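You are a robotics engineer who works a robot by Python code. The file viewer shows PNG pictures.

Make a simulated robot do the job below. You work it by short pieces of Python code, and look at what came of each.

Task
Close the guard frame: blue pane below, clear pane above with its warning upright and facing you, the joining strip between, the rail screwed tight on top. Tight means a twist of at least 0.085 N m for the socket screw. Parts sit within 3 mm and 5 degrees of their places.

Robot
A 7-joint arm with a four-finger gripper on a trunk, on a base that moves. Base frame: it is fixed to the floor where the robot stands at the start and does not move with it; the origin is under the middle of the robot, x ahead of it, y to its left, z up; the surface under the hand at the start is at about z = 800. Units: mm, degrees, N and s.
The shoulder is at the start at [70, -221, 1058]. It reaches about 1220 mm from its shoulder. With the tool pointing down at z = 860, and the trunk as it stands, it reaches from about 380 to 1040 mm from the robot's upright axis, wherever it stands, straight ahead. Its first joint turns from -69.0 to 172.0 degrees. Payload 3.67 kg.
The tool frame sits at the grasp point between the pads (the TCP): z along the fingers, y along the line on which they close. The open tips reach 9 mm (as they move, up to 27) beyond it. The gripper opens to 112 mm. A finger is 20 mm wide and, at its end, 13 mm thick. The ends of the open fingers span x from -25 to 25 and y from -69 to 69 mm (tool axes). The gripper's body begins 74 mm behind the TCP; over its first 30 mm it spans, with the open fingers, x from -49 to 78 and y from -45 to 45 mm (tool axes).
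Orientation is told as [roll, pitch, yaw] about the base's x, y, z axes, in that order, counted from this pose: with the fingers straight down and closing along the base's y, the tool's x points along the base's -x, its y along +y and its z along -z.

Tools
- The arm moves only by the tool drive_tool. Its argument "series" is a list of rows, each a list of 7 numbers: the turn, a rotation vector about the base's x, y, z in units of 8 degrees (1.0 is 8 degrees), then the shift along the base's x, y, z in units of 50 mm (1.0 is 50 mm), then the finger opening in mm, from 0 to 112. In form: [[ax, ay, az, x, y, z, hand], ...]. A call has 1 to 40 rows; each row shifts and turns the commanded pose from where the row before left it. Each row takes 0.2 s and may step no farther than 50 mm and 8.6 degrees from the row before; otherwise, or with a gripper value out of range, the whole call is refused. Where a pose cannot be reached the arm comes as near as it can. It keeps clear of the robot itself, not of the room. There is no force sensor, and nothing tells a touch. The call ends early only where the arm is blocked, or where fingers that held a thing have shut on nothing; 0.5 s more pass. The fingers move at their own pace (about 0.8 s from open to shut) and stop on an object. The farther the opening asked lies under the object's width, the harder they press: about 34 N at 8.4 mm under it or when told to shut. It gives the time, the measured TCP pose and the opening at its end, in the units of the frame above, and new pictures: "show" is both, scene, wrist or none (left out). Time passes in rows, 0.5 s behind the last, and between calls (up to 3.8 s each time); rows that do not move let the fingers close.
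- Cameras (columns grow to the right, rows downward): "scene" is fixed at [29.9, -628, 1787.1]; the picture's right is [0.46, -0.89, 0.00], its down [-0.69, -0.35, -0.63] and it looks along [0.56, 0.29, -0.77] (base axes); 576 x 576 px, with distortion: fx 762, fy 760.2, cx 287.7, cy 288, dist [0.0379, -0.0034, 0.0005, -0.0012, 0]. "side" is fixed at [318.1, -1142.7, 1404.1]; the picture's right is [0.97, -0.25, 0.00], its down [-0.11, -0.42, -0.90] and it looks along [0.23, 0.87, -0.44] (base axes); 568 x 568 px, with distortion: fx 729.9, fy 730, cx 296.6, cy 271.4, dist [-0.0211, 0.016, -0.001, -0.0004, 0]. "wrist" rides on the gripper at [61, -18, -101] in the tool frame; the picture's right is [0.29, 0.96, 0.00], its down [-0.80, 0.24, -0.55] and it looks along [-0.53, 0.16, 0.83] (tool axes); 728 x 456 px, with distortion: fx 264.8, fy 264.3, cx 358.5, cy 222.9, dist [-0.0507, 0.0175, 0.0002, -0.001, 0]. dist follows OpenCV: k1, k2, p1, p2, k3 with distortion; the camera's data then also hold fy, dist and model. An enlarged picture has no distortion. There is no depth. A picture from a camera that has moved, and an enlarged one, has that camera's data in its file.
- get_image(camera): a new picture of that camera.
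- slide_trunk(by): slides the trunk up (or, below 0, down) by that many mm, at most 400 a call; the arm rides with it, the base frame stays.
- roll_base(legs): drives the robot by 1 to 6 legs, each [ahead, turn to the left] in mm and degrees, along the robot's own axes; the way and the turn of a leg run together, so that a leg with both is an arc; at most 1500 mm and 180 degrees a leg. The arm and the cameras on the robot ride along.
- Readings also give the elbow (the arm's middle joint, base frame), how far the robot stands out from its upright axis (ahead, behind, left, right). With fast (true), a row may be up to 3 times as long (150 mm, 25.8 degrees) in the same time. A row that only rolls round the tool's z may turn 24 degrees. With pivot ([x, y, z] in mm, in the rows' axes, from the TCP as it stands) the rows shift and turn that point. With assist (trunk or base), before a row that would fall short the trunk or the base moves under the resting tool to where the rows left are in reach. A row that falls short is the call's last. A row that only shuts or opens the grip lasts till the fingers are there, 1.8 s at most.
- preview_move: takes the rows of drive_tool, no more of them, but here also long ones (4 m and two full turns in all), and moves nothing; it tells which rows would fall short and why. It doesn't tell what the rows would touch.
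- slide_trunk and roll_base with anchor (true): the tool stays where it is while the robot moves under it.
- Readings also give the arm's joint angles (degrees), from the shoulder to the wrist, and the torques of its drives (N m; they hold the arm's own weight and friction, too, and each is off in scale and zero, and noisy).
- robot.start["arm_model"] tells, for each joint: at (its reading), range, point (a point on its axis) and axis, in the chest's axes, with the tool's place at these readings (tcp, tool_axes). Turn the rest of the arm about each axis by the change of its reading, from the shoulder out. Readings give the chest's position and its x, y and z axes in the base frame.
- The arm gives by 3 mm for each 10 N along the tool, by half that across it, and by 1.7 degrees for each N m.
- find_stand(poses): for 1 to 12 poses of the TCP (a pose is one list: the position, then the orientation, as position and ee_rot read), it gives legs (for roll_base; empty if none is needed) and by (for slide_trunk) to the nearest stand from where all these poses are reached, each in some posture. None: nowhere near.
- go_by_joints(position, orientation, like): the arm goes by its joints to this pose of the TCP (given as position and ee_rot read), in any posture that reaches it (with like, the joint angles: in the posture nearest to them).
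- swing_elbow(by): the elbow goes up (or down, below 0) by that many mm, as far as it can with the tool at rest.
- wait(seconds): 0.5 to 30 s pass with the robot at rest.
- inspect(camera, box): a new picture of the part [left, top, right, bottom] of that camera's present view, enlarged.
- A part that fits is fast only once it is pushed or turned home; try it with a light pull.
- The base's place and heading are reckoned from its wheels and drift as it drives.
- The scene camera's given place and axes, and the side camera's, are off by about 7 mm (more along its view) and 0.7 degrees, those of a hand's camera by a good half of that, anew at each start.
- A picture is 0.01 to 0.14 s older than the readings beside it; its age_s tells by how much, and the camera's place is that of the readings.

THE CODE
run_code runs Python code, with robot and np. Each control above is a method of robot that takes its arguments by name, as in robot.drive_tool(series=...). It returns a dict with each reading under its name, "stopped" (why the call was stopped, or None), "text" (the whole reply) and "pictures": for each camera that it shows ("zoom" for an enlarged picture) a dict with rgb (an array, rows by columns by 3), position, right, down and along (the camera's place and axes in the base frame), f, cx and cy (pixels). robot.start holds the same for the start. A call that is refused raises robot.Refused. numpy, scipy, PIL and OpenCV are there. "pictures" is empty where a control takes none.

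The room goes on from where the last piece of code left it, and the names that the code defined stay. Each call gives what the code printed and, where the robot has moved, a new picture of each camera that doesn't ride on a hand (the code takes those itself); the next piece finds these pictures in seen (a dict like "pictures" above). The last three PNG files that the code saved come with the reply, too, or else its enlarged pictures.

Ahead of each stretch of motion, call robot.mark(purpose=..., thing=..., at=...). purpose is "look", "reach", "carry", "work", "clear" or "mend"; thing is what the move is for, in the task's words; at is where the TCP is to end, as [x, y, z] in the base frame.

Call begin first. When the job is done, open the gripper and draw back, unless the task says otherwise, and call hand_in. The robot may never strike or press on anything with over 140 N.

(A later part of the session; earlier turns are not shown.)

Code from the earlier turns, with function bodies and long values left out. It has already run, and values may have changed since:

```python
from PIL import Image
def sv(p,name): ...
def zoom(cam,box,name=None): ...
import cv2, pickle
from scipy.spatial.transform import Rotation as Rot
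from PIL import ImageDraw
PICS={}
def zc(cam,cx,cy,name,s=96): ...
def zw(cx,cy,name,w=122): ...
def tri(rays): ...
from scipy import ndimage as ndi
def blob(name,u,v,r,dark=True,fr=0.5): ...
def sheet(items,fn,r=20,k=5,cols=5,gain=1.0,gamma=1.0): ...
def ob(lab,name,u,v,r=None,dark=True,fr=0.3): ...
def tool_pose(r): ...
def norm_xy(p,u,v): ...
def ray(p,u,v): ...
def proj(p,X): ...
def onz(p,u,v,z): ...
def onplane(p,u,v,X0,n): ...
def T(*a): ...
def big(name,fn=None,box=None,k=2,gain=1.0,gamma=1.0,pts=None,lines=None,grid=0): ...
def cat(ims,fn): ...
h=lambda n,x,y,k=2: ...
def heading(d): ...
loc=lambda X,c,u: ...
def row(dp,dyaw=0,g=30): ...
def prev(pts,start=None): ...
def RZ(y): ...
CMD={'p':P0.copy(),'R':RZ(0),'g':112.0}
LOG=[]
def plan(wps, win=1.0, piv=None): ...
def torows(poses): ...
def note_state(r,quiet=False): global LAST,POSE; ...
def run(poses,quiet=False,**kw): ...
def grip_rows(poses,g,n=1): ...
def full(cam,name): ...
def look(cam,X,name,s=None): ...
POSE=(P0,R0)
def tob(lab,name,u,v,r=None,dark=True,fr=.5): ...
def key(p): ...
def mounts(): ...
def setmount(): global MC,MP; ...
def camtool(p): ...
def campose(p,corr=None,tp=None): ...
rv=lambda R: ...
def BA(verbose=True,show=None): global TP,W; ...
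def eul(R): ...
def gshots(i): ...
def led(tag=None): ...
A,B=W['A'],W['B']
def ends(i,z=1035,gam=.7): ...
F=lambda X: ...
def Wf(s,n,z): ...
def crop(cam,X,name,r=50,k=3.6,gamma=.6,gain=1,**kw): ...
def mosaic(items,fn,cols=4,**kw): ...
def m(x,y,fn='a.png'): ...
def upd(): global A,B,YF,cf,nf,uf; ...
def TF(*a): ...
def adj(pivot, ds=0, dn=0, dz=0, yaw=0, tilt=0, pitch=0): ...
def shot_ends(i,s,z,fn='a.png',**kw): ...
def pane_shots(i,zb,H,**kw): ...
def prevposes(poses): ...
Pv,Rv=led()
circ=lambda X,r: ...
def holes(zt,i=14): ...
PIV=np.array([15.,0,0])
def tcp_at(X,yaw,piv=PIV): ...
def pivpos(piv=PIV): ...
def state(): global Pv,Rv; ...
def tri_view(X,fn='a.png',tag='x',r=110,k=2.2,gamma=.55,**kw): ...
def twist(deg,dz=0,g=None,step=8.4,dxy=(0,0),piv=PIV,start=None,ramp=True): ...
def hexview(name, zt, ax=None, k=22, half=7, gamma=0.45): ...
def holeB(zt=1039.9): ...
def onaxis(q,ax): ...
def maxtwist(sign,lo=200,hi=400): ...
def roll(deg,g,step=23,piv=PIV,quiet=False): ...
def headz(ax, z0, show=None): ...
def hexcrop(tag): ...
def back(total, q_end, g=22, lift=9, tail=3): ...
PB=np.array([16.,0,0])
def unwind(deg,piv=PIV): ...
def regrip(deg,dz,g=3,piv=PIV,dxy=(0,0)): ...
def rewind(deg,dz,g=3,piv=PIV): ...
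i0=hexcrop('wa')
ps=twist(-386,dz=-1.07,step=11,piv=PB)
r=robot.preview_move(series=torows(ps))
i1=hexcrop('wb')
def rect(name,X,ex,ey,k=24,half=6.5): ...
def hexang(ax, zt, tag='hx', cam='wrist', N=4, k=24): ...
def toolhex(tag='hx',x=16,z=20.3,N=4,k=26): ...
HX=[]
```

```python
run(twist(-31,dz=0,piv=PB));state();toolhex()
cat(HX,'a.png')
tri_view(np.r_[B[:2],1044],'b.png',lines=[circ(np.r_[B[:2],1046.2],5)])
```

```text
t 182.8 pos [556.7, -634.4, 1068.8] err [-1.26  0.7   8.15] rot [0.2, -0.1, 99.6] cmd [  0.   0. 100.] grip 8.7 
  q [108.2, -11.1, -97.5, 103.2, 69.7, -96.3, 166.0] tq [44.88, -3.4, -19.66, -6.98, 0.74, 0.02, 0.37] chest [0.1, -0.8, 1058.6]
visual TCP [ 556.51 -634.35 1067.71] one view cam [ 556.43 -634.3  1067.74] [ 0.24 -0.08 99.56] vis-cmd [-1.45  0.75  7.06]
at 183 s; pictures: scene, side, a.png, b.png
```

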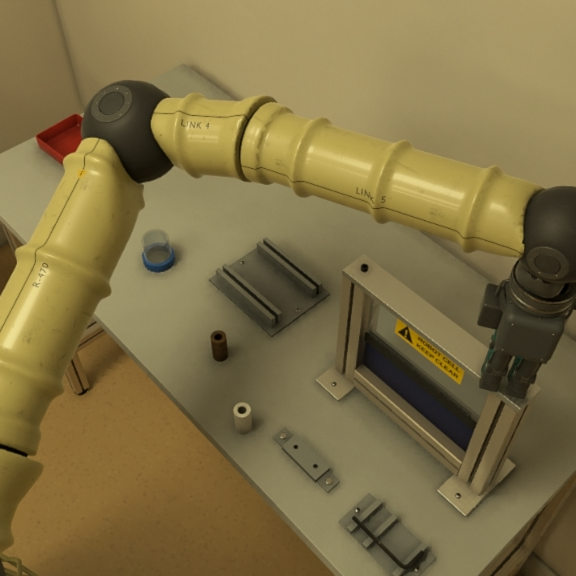

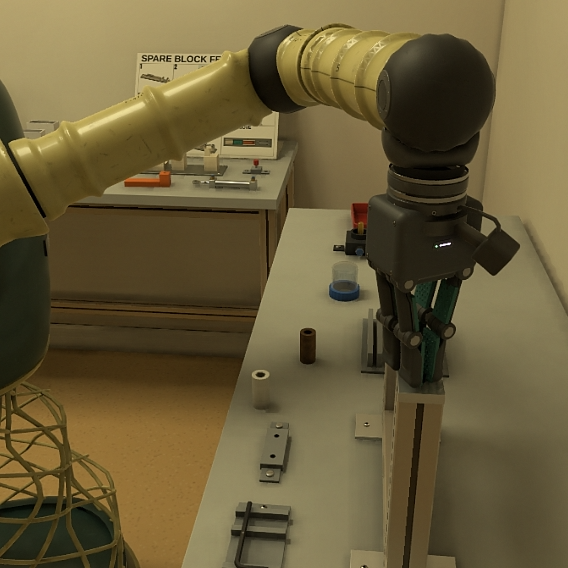

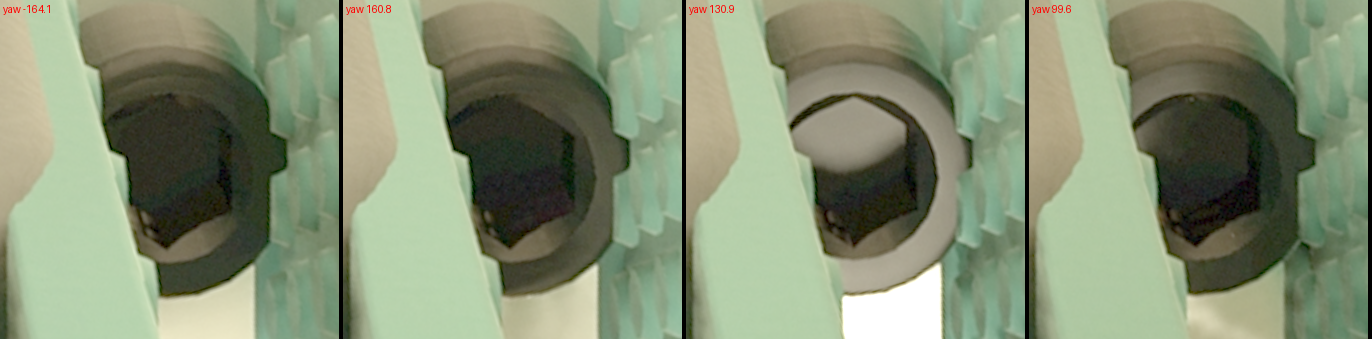

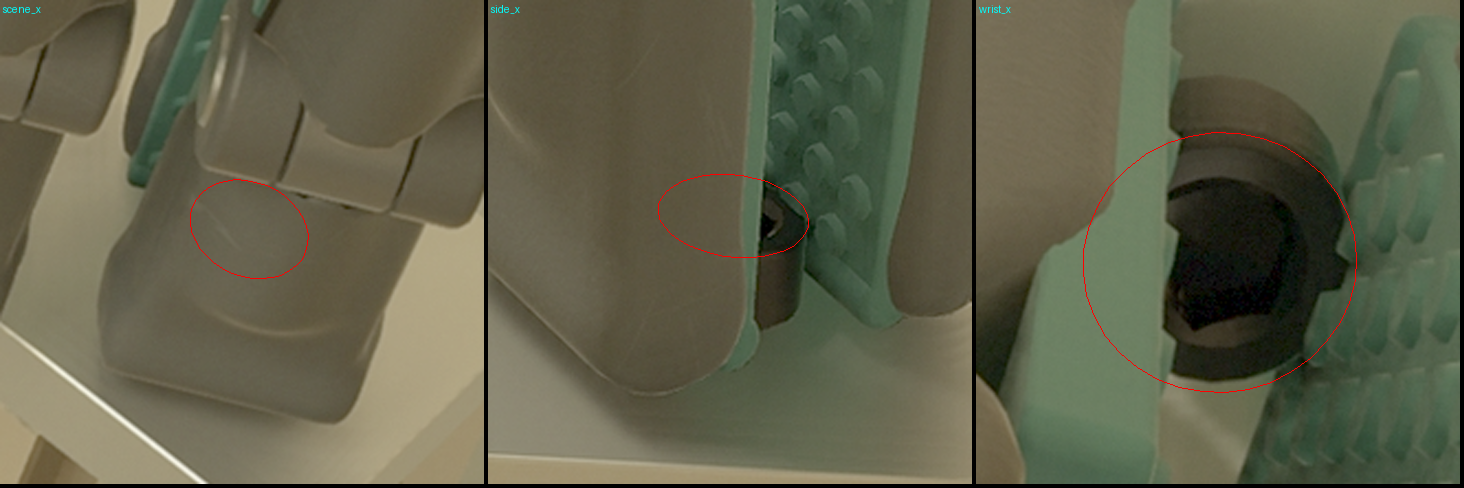

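```python
unwind(144,PB);state()
print(headz(B,1046.1));HX=[];hexang(B,1046.1)
cat([HX[0],crop('side',np.r_[B[:2],1043],'x',r=60,k=5,gamma=.5,lines=[circ(np.r_[B[:2],1040.25],5)])],'a.png')
```

```text
t 185.2 pos [552.7, -663.5, 1071.7] err [-1.03  1.74  8.55] rot [0.2, 0.0, -115.9] cmd [   0.    0. -116.] grip 22.0 
  q [126.1, -7.4, -79.6, 100.8, 55.5, -79.6, 29.1] tq [40.08, -8.45, -16.23, -9.45, -0.02, 0.22, 0.52] chest [0.3, -0.6, 1057.1]
visual TCP [ 550.9  -663.83 1071.16] no view cam [ 550.9  -663.83 1071.16] [   0.25   -0.01 -115.83] vis-cmd [-2.83  1.41  8.01]
1046.099563065709
hex 38.0 r 2.55 off -1.48 0.16 rel to hand 33.9
at 185 s; pictures: scene, side, a.png
```

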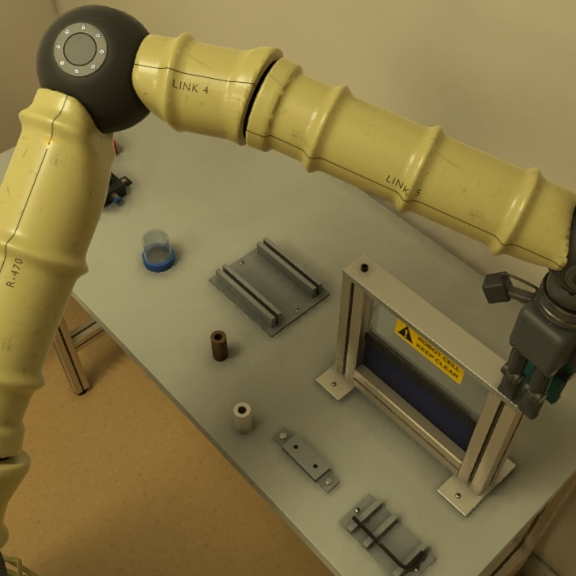

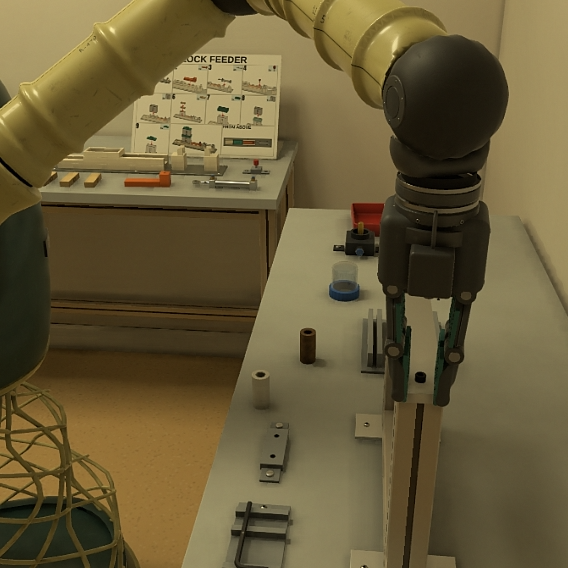

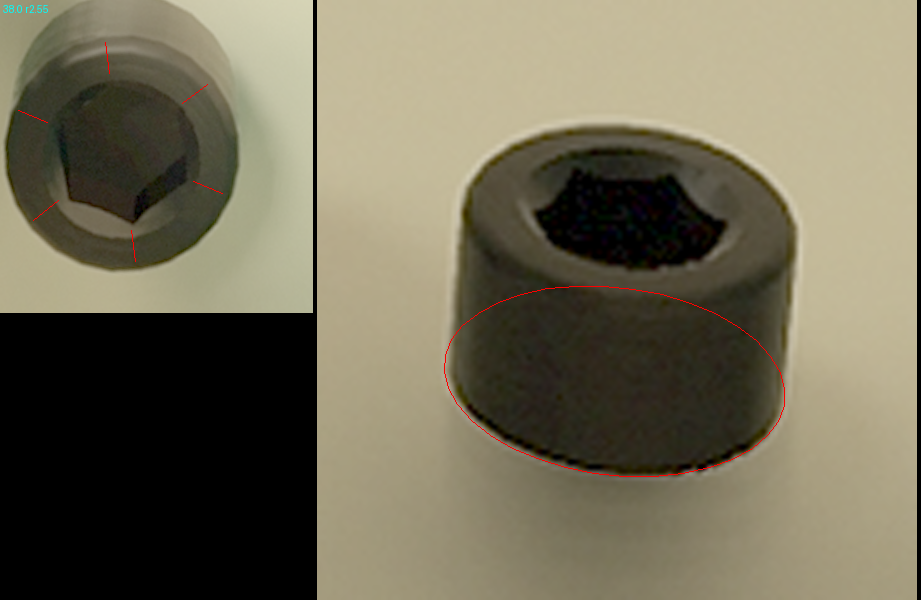

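```python
st_=Rv.T@(np.r_[B[:2]+[-1.48,.16],1046.1]-Pv);print(st_)
p=CMD['p']+[0,0,-3.7]+.6*st_[1]*Rv[:,1];PB=np.array([st_[0],0,0])
run([(p,CMD['R'],17),(p,CMD['R'],0)],quiet=True);state();HX=[];toolhex(x=PB[0])
for d in(40,40):
    run(twist(-d,dz=0,piv=PB));state();toolhex(x=PB[0])
cat(HX,'a.png')
```

```text
[15.9  -0.74 25.06]
visual TCP [ 552.42 -664.82 1067.02] no view cam [ 552.42 -664.82 1067.02] [   0.29    0.14 -115.9 ] vis-cmd [-0.92  0.22  7.57]
t 187.2 pos [544.3, -655.8, 1067.9] err [-1.48  1.42  8.45] rot [0.3, 0.0, -156.1] cmd [   0.    0. -156.] grip 9.6 
  q [120.7, -9.2, -85.3, 102.7, 60.3, -83.9, 65.4] tq [39.08, -5.61, -16.86, -8.83, 0.4, 0.09, 0.42] chest [0.1, -0.7, 1057.4]
visual TCP [ 544.65 -655.13 1068.93] no view cam [ 544.65 -655.13 1068.93] [   0.3     0.14 -156.1 ] vis-cmd [-1.13  2.09  9.48]
t 188.5 pos [543.6, -646.9, 1067.7] err [-1.42 -0.53  8.25] rot [0.3, 0.3, 164.1] cmd [  0.   0. 164.] grip 9.0 
  q [115.3, -10.5, -90.9, 103.9, 64.8, -89.0, 102.5] tq [40.36, -3.0, -17.06, -5.53, -0.64, -0.24, 0.5] chest [0.9, -1.1, 1056.3]
visual TCP [ 544.39 -646.09 1068.54] no view cam [ 544.39 -646.09 1068.54] [  0.25   0.4  164.13] vis-cmd [-0.63  0.27  9.09]
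at 188 s; pictures: scene, side, a.png
```

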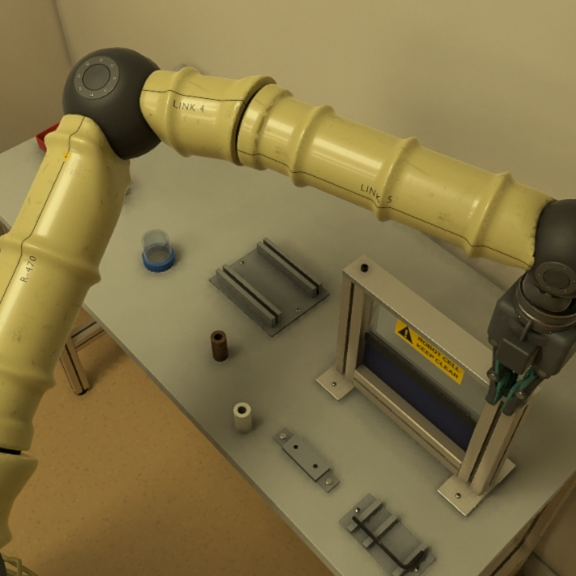

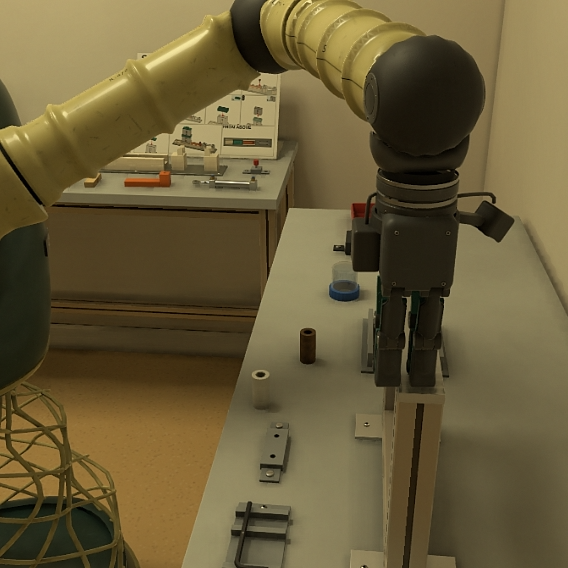

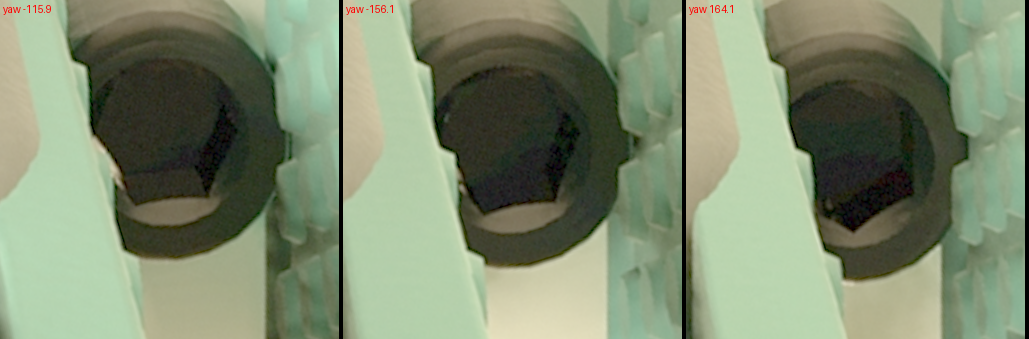

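```python
run(twist(-25,dz=0,piv=PB));state();toolhex(x=PB[0])
cat([i.resize((508,508)) for i in HX[1:]],'a.png')
for c,r in LOG[-24:]: print(r['time'],r['grip_width'],r['joint angles'][6],r['joint torques'][6],round(r['ee_rot'][2]-c['R'].as_euler('xyz',degrees=True)[2],2))
```

```text
t 189.4 pos [547.4, -638.9, 1068.2] err [-0.9   1.42  8.75] rot [0.0, 0.1, 139.2] cmd [  0.   0. 139.] grip 9.4 
  q [112.3, -11.0, -93.8, 104.1, 66.9, -92.2, 126.6] tq [40.25, -2.62, -16.94, -5.46, -0.32, -0.34, 0.64] chest [0.8, -1.4, 1056.2]
visual TCP [ 546.3  -638.16 1068.1 ] one view cam [ 546.54 -638.2  1068.28] [  0.01   0.1  139.29] vis-cmd [-2.    2.16  8.66]
123.4 24.0 155.9 0.54 -0.4
127.0 26.4 -39.8 0.65 -0.2
128.4 10.1 -39.5 0.68 -0.2
131.9 10.1 -99.8 0.52 -0.2
133.3 10.1 -99.8 0.56 -0.2
134.2 10.1 -99.7 0.54 -0.2
134.9 10.1 -99.5 0.6 -0.2
141.9 10.0 112.0 0.5 -0.2
145.6 21.8 -113.6 0.58 0.3
147.1 9.5 -156.3 0.62 0.2
154.9 10.1 170.8 0.36 -0.2
159.9 10.1 -159.2 0.57 -0.0
167.7 9.8 165.9 0.41 -0.3
171.8 21.9 -115.0 0.5 -0.2
173.3 9.9 -159.4 0.53 -0.2
179.3 8.7 73.0 0.44 -0.2
180.6 8.7 105.6 0.36 -0.2
181.7 8.7 134.8 0.58 -0.1
182.8 8.7 166.0 0.37 -0.4
185.2 22.0 29.1 0.52 0.1
185.8 9.9 29.0 0.56 0.1
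187.2 9.6 65.4 0.42 -0.1
188.5 9.0 102.5 0.5 0.1
189.4 9.4 126.6 0.64 0.2
at 189 s; pictures: scene, side, a.png
```

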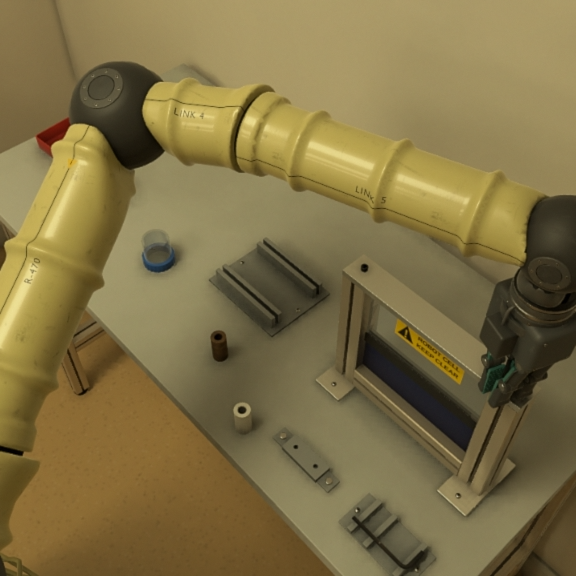

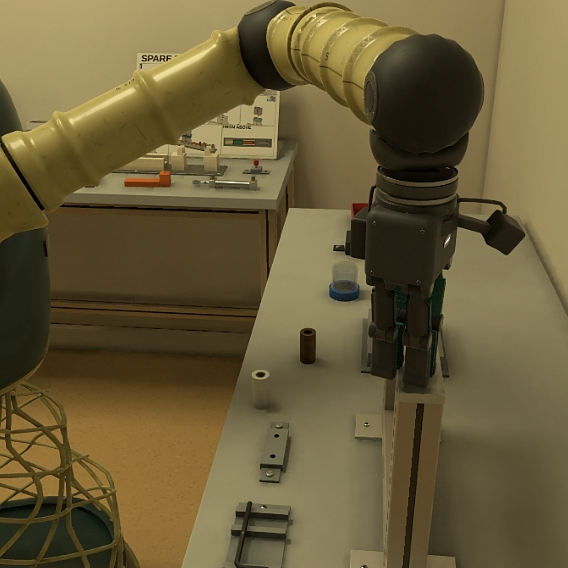

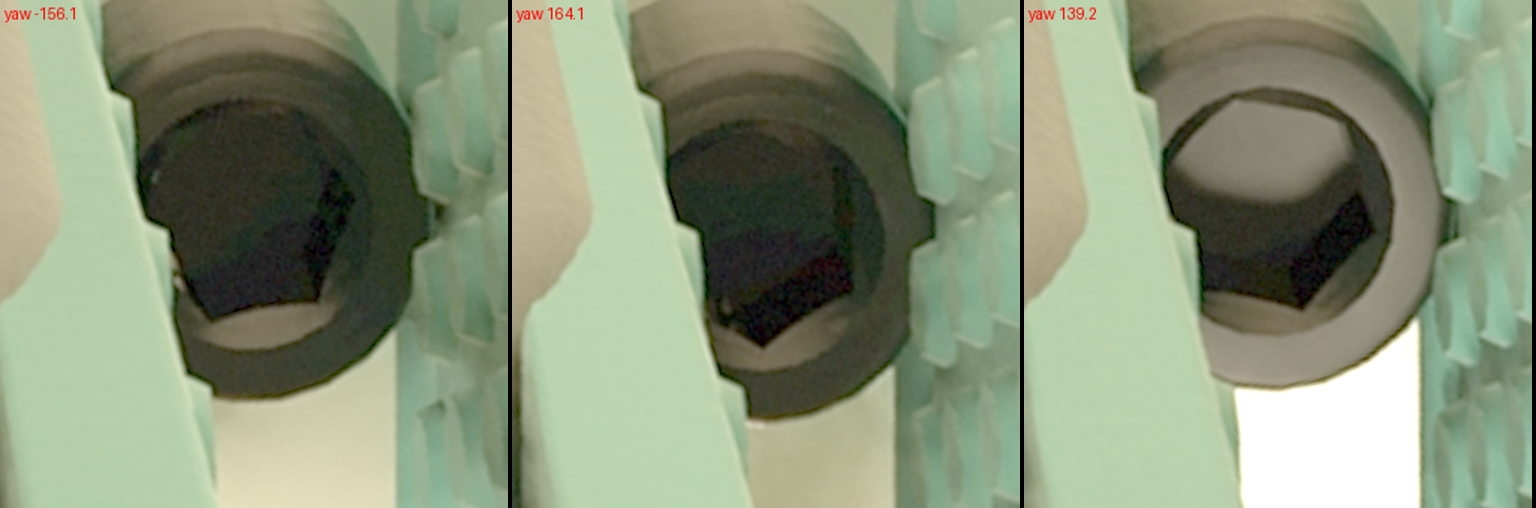

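```python
def sample(n=6):
    tq=[];yw=[]
    for i in range(n):
        r=robot.wait(seconds=.5);note_state(r,True);tq.append(r['joint torques']);yw.append(r['ee_rot'][2])
    tq=np.array(tq);print('j7',tq[:,6],'mean',tq.mean(0).round(3).tolist(),'yaw',yw,'q',r['joint angles']);return tq.mean(0)
def wz(box,name):
    p=robot.inspect(camera='wrist',box=box)['pictures']['zoom'];p['cam']='wrist';p['pose']=POSE;PICS[name]=p;return p
full('wrist','g0');wz([310,140,432,216],'g0z')
t_on=sample();full('wrist','g1');wz([310,140,432,216],'g1z');state();P_on,R_on=Pv,Rv
robot.mark(purpose='clear',thing='second socket screw',at=(Pv+[0,0,15]).tolist())
run([(CMD['p'],CMD['R'],20)],quiet=True)
t_off=sample();full('wrist','g2');wz([310,140,432,216],'g2z');state();print(t_on-t_off)
cat([big('g1',k=1),big('g2',k=1)],'a.png');cat([big('g1z',k=1,gamma=.6,grid=50),big('g2z',k=1,gamma=.6,grid=50)],'b.png')
```

```text
j7 [0.63 0.62 0.62 0.59 0.56 0.62] mean [40.438, -3.08, -16.52, -5.35, -0.202, -0.395, 0.607] yaw [139.1, 139.1, 139.0, 139.0, 139.0, 139.0] q [112.3, -11.0, -93.8, 104.0, 66.9, -92.3, 126.7]
visual TCP [ 546.45 -638.16 1068.09] one view cam [ 546.61 -638.14 1068.28] [ -0.     0.09 139.16] vis-cmd [-1.85  2.16  8.64]
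j7 [0.45 0.64 0.51 0.63 0.53 0.68] mean [41.698, -2.557, -18.035, -5.96, -0.118, 0.315, 0.573] yaw [139.1, 139.1, 139.1, 139.1, 139.1, 139.1] q [112.3, -11.1, -93.8, 104.2, 66.9, -92.2, 126.7]
visual TCP [ 545.84 -638.41 1067.71] one view cam [ 547.12 -638.65 1068.58] [  0.02   0.19 139.12] vis-cmd [-2.46  1.91  8.26]
[-1.26 -0.52  1.52  0.61 -0.08 -0.71  0.03]
at 196 s; pictures: scene, side, a.png, b.png
```

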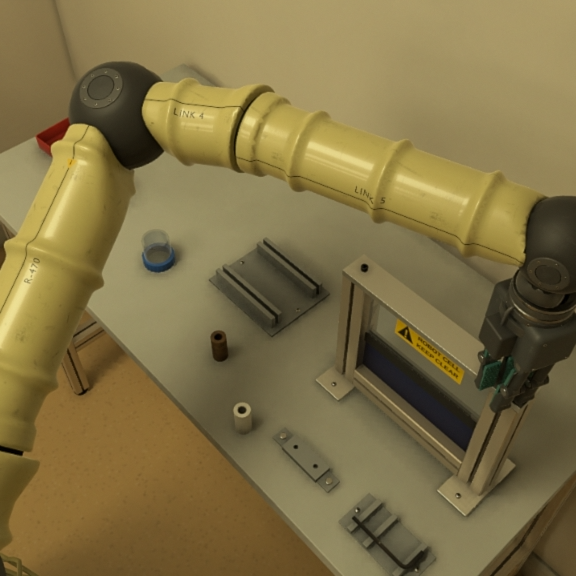

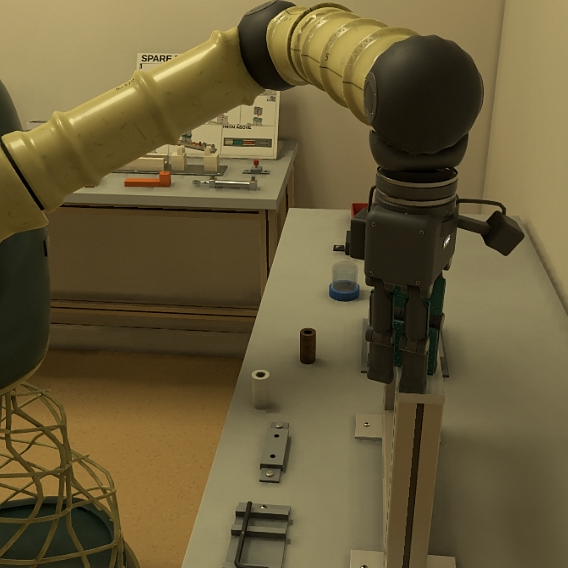

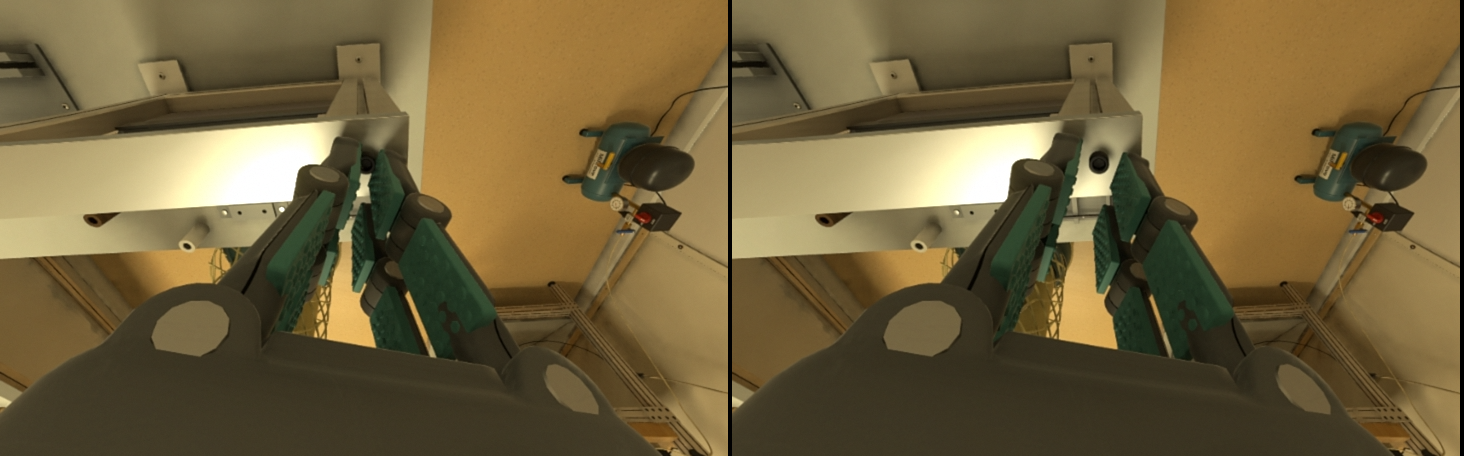

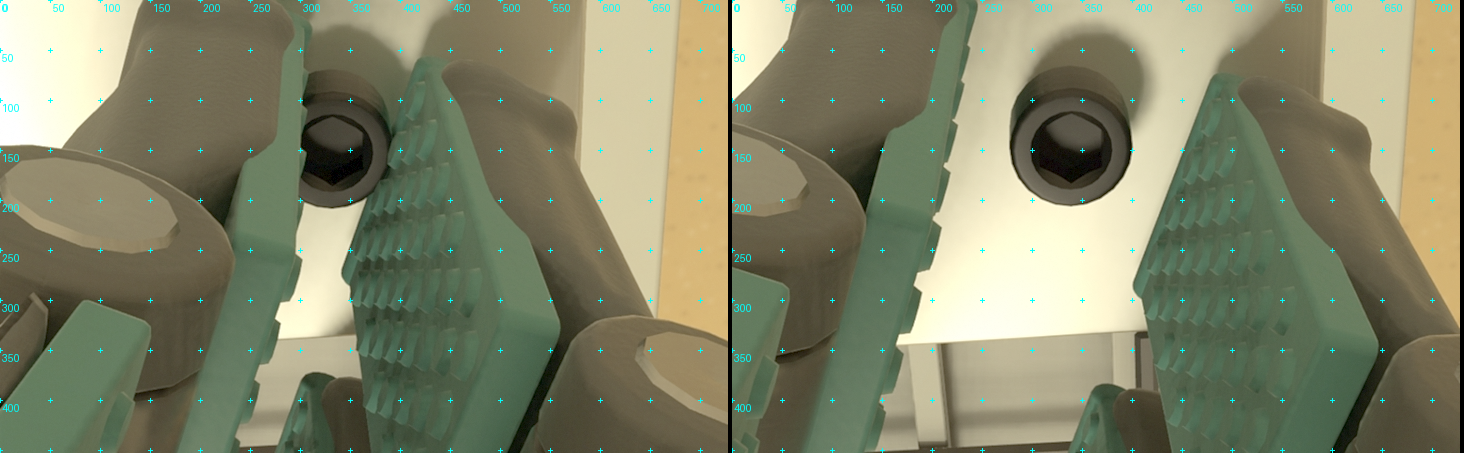

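```python
HX=[];hexB=hexang(B,1045.92);print(headz(B,1045.9))
# bring my record of the commanded pose back to where the hand really is
CMD['p']=CMD['p']+[-1.2,1.2,8.3]
robot.mark(purpose='reach',thing='first socket screw',at=tcp_at(np.r_[A[:2],1067.8],110))
ps=plan([(pivpos()+[0,0,15],-211,22,15,20),(Wf(-50,0,1086),-110,22,40,22),(Wf(60,0,1086),0,22,40,22),(Wf(119.85,0,1084),95,22,40,22),(Wf(119.85,0,1076),110,22,8,15)],piv=PIV)
r=robot.preview_move(series=torows(ps));print(r['text']);assert 'every row' in r['text']
run(ps,fast=True);state();print(LAST['elbow']);hexang(A,1046.58);cat(HX,'a.png')
print(Rv.T@(np.r_[A[:2],1046.58]-Pv));print(maxtwist(-1,275,335))
```

```text
hex 36.5 r 2.55 off -0.28 -0.48 rel to hand 17.4
1048.1671658530565
every row is in reach
t 200.4 pos [636.0, -410.2, 1075.2] err [-0.66  0.18 -0.8 ] rot [0.2, 0.2, 110.1] cmd [  0.   0. 110.] grip 22.6 
  q [164.0, 4.6, -17.9, 108.8, 0.4, -54.5, -128.8] tq [30.43, -8.8, -0.72, -15.54, 0.05, 0.19, 0.64] chest [0.9, -1.5, 1056.4]
visual TCP [ 635.53 -410.28 1075.64] one view cam [ 636.99 -411.11 1075.16] [  0.17   0.26 110.26] vis-cmd [-1.13  0.1  -0.36]
[248.7, -275.8, 1543.7]
hex 53.5 r 2.6 off -0.64 -0.58 rel to hand 3.3
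[15.31 -1.11 29.12]
335 would fall short: row 40 (row 40: the arm would meet the robot's body; short by 2.0 mm and 8.0 degrees; another posture of the arm reaches the last pose; with assist the robot looks for a place from w
320
at 200 s; pictures: scene, side, a.png
```

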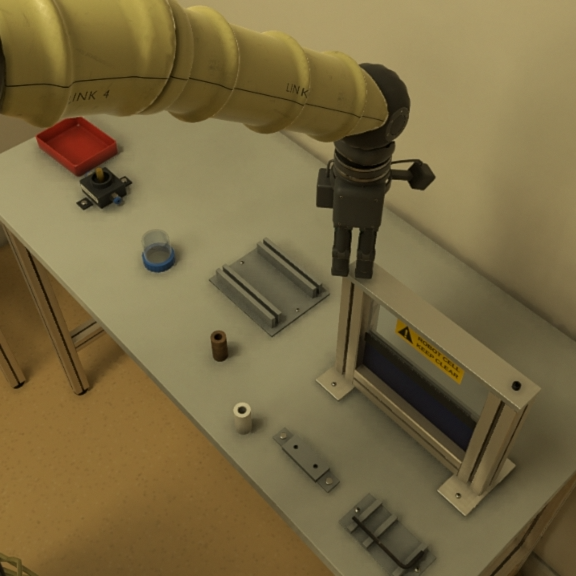

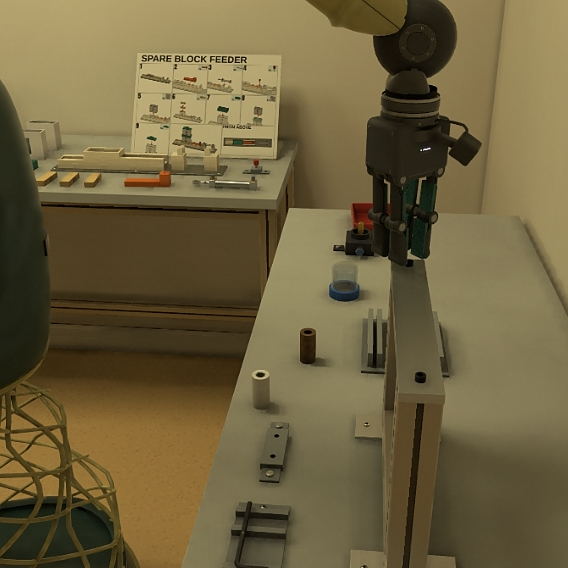

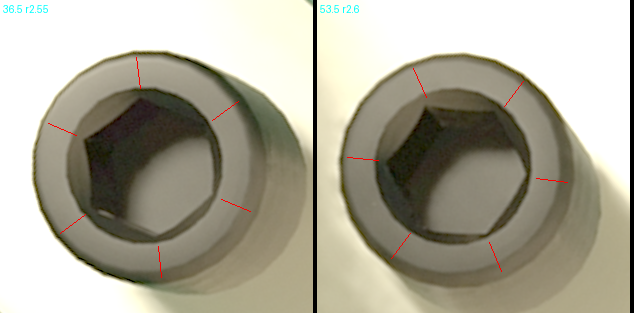

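```python
print('B',headz(B,1045.9))
p=CMD['p']+[0,0,1067.9-Pv[2]]
run(grip_rows(plan([(p,None,17,5)],win=.5),0));state();HX=[];toolhex(x=15.5)
robot.mark(purpose='work',thing='first socket screw',at=tcp_at(np.r_[A[:2],1067.3],-165))
PA=np.array([15.5,0,0])
run(twist(-215,dz=-.6,step=11,piv=PA),fast=True);state();toolhex(x=15.5)
run(twist(-45,dz=-.05,piv=PA));state();toolhex(x=15.5)
cat([i.resize((508,508)) for i in HX],'a.png')
```

```text
B 1045.9739374375997
t 202.0 pos [636.3, -409.1, 1066.4] err [-0.36  1.28 -1.86] rot [0.1, 0.2, 110.0] cmd [  0.   0. 110.] grip 9.8 
  q [163.6, 4.9, -17.8, 109.3, 0.4, -53.5, -128.7] tq [30.18, -8.4, -1.16, -13.9, -0.4, -0.32, 0.5] chest [1.0, -1.3, 1056.4]
visual TCP [ 636.34 -409.96 1067.13] one view cam [ 636.55 -409.99 1067.32] [  0.1    0.27 110.12] vis-cmd [-0.31  0.42 -1.13]
t 206.7 pos [637.0, -439.9, 1066.4] err [-0.94  0.02 -1.26] rot [0.0, 0.1, -105.3] cmd [   0.    0. -105.] grip 8.8 
  q [150.6, -14.5, -40.9, 107.7, 33.6, -61.8, 54.8] tq [34.37, -0.97, -10.05, -13.71, 0.3, 0.41, 0.51] chest [0.7, -1.2, 1056.7]
visual TCP [ 639.12 -438.54 1066.53] no view cam [ 639.12 -438.54 1066.53] [   0.05    0.25 -105.21] vis-cmd [ 1.17  1.38 -1.13]
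t 208.3 pos [628.6, -432.7, 1067.1] err [ 0.07 -0.   -0.51] rot [0.0, 0.0, -150.0] cmd [   0.    0. -150.] grip 9.7 
  q [152.9, -13.7, -38.6, 109.2, 31.1, -60.3, 101.5] tq [33.07, -0.29, -9.74, -13.83, 0.14, 0.61, 0.64] chest [0.7, -1.2, 1056.0]
visual TCP [ 629.41 -433.11 1067.74] no view cam [ 629.41 -433.11 1067.74] [   0.1     0.06 -149.95] vis-cmd [ 0.88 -0.41  0.14]
at 208 s; pictures: scene, side, a.png
```

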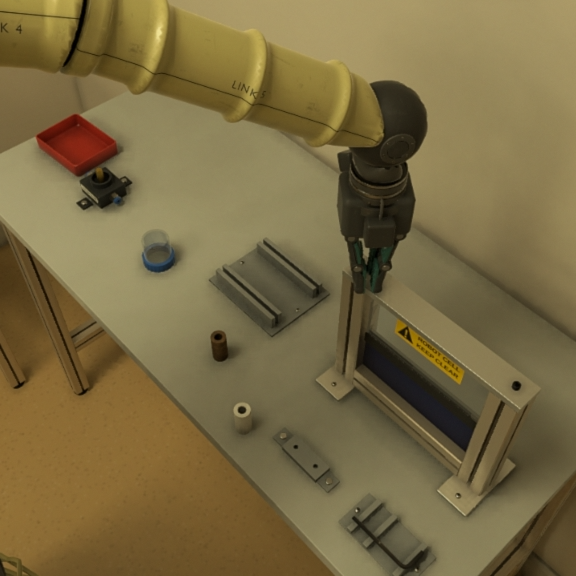

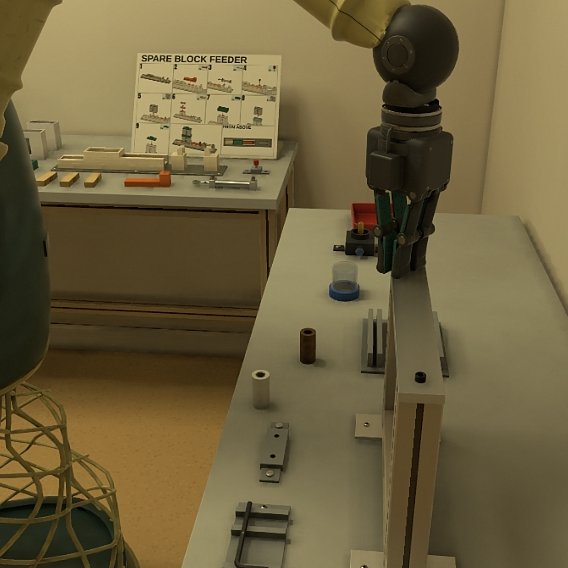

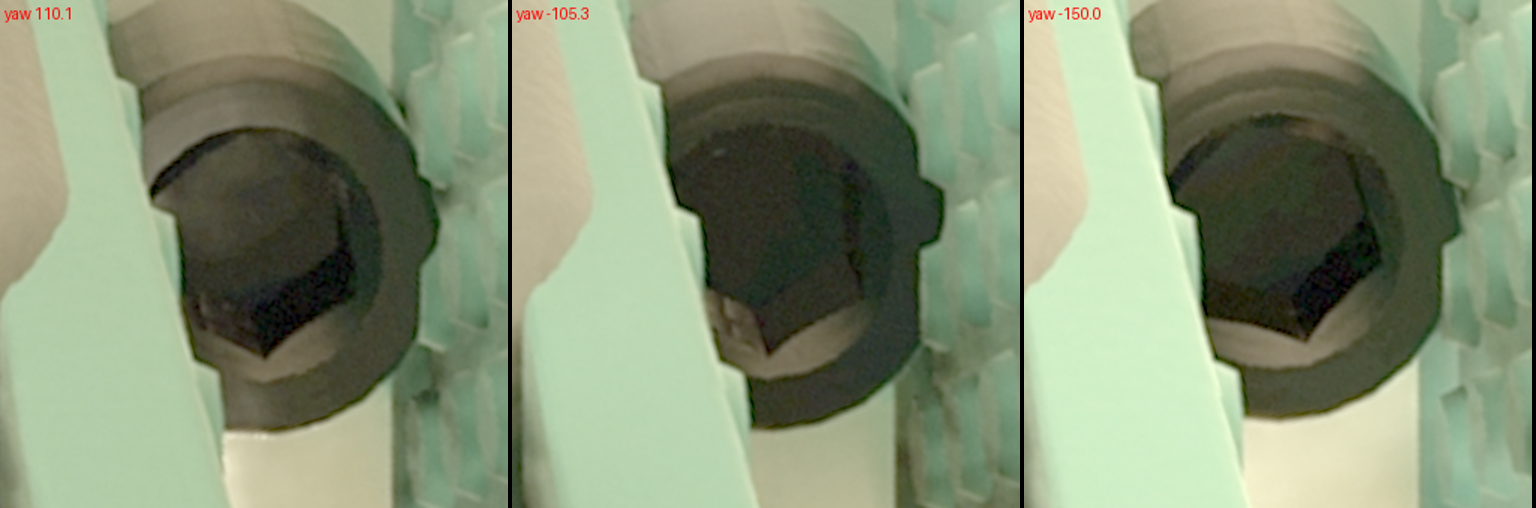

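```python
AM=robot.start['arm_model']
def FK(q,chest=None):
    chest=np.array(LAST['chest position']) if chest is None else chest
    R=np.eye(3);t=np.zeros(3);pts=[];axs=[]
    for i in range(7):
        a=np.array(AM['axis'][i]);a=a/np.linalg.norm(a);p=np.array(AM['point'][i]);pts.append(R@p+t+chest);axs.append(R@a)
        Ri=Rot.from_rotvec(a*np.radians(q[i]-AM['at'][i])).as_matrix();t=t+R@(p-Ri@p);R=R@Ri
    P=R@np.array(AM['tcp'])+t+chest;Rt=R@Rot.from_matrix(np.array(AM['tool_axes']).T).as_matrix()
    J=np.array([np.r_[np.cross(a,P-p)/1000,a] for p,a in zip(pts,axs)]).T
    return P,Rt,J,np.array(pts)
P_,R_,J,_=FK(LAST['joint angles']);print(P_,J[2])
tq0=np.array(LAST['joint torques']);z0=CMD['p'][2]
bx=None
def sidetrack(name):
    global bx
    if bx is None:
        u,v=proj('sd0',Pv+[0,0,60]);bx=[int(u-48),int(v-48),int(u-48)+95,int(v-48)+95]
    p=robot.inspect(camera='side',box=bx)['pictures']['zoom'];p['cam']='side';p['pose']=POSE;PICS[name]=p;return p['rgb'].astype(np.float32).mean(2)
g0=sidetrack('pl0');uc_,vc_=proj('pl0',Pv+[0,0,105]).astype(int);pxz=proj('pl0',Pv+[0,0,106])[1]-proj('pl0',Pv+[0,0,105])[1]
def rise(g):
    t,l=max(vc_-50,62),uc_-110;tm=g0[t:t+110,l:l+220];r=cv2.matchTemplate(g,tm,cv2.TM_CCOEFF_NORMED);y,x=np.unravel_index(r.argmax(),r.shape)
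    y=y+.5*(r[y-1,x]-r[y+1,x])/(r[y-1,x]-2*r[y,x]+r[y+1,x]);return (y-t)/pxz
HX=[];toolhex(x=15.5)
for dz in(3.5,2.5,2.5,2):
    run([(CMD['p']+[0,0,dz/2],CMD['R'],0),(CMD['p']+[0,0,dz],CMD['R'],0)],quiet=True)
    up=rise(sidetrack('pl1'));dt=np.array(LAST['joint torques'])-tq0;Wt=np.array([1,1,1,1,4,4,8.])
    Fe=np.linalg.lstsq(J[:3].T*Wt[:,None],dt*Wt,rcond=None)[0]
    print('cmd',round(CMD['p'][2]-z0,1),'rise',round(up,2),'spring N',round((CMD['p'][2]-z0-up)/.3,1),'torque N',Fe,'grip',LAST['grip_width'],dt)
    if up>.9: break
state();toolhex(x=15.5);cat(HX,'a.png')
```

```text
[ 628.76 -432.62 1065.2 ] [ 0.56 -0.19 -0.23 -0.37 -0.   -0.    0.  ]
cmd 3.5 rise 0.15 spring N 11.2 torque N [-0.89 -0.96  9.37] grip 9.7 [ 5.5  -1.63 -1.87 -3.18 -0.4   0.09 -0.02]
cmd 6.0 rise 0.34 spring N 18.9 torque N [-0.19 -2.1  15.93] grip 9.7 [ 8.82 -2.21 -4.27 -6.45 -0.38  0.29  0.02]
cmd 8.5 rise 0.4 spring N 27.0 torque N [ 0.47 -1.45 20.32] grip 9.7 [10.85 -4.2  -4.79 -8.53 -0.3   0.3   0.08]
cmd 10.5 rise 1.3 spring N 30.7 torque N [-1.59 -2.51 22.86] grip 9.7 [13.05 -3.53 -6.14 -7.86 -0.62  0.23  0.1 ]
visual TCP [ 628.41 -432.29 1068.01] no view cam [ 628.41 -432.29 1068.01] [  -0.38   -0.6  -149.91] vis-cmd [ -0.12   0.4  -10.1 ]
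at 210 s; pictures: scene, side, a.png
```

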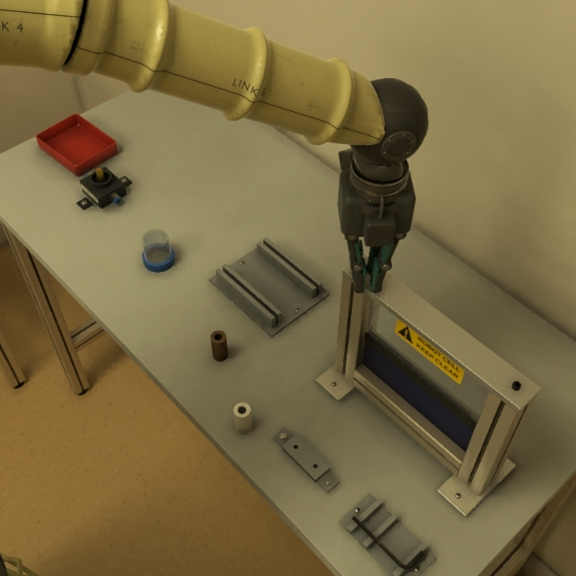

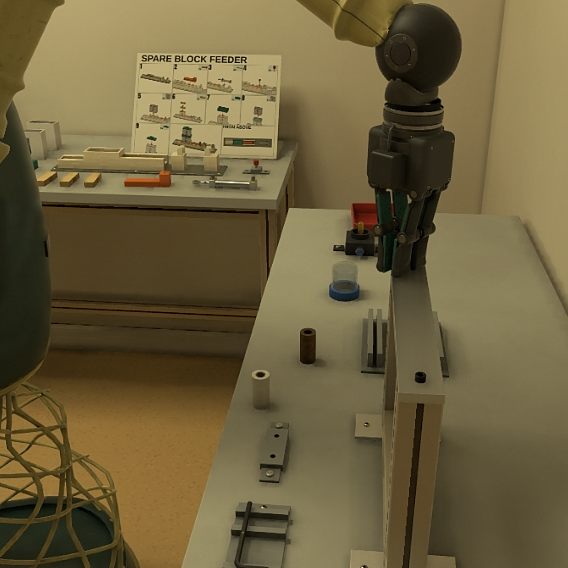

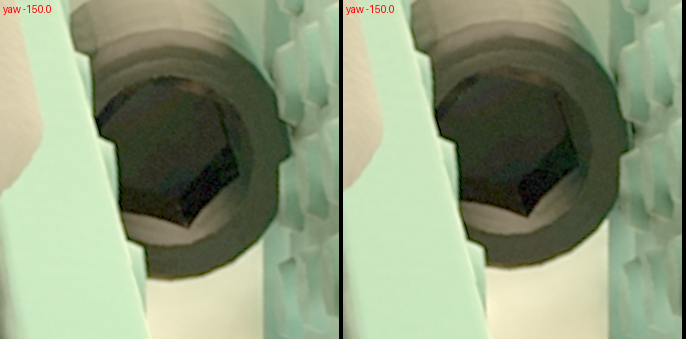

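```python
k1,k2=W['k1'],W['k2'];uk0=(k1-k2)/np.linalg.norm(k1-k2);print(heading(uk0))
K=lambda X:loc(np.array(X),k2,uk0);nk0=np.array([uk0[1],-uk0[0],0])
def Wk(s,n,z): return np.r_[(k2+s*uk0+n*nk0)[:2],z]
def TK(*a):
    X,e=T(*a);print(K(X),e);return X
print('rib1');TK(('sc_key',251,147),h('w3_key',528,623),('w6_k1',999-732,101));TK(('sc_key',79,310),h('w3_key',768,710),('w6_k1',1365-732,236))
print('rib2');TK(('sc_key',336,229),h('w3_key',596,477));TK(('sc_key',359,251),h('w3_key',612,437))
print('rib3');TK(('sc_key',501,386),h('w3_key',731,179));TK(('sc_key',524,410),h('w3_key',752,127))
print('tip');TK(('sc_key',110,248),h('w3_key',707,711),('w6_k1',1279-732,240),('s3',215,327))
def ortho(name,z,box=(-10,115,-32,32),k=11,gamma=.55):
    s=np.arange(box[0]*k,box[1]*k)/k;n=np.arange(box[2]*k,box[3]*k)/k;S_,N_=np.meshgrid(s,n)
    X=k2+S_.ravel()[:,None]*uk0+N_.ravel()[:,None]*nk0;X[:,2]=z
    uv=proj(name,X).astype(np.float32).reshape(*S_.shape,2);im=cv2.remap(PICS[name]['rgb'].astype(np.uint8),uv[...,0],uv[...,1],cv2.INTER_CUBIC)
    I=Image.fromarray((255*(im/255)**gamma).astype(np.uint8));d=ImageDraw.Draw(I)
    for a in range(-10,120,10):
        d.text(((a-box[0])*k+2,2),str(a),fill=(0,255,255))
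        for b in range(-30,40,10):
            x,y=(a-box[0])*k,(b-box[2])*k;d.line([x-3,y,x+3,y],fill=(255,0,0));d.line([x,y-3,x,y+3],fill=(255,0,0))
    return I
ortho('sc_key',815.5).save('a.png');ortho('w3_key',815.5).save('b.png')
```

```text
69.72072118514726
rib1
[ 96.3   29.48 812.29] [0.02, 0.16, 0.14]
[ 96.33 -30.   811.49] [0.32, 0.1, 0.37]
rib2
[ 68.06  29.3  812.77] [0.16, 0.16]
[ 60.8   29.55 812.17] [0.12, 0.12]
rib3
[ 16.68  29.59 812.19] [0.44, 0.44]
[  9.01  29.68 811.53] [0.02, 0.02]
tip
[100.48 -15.05 816.38] [0.32, 0.32, 0.18, 0.38]
at 210 s; pictures: a.png, b.png
```

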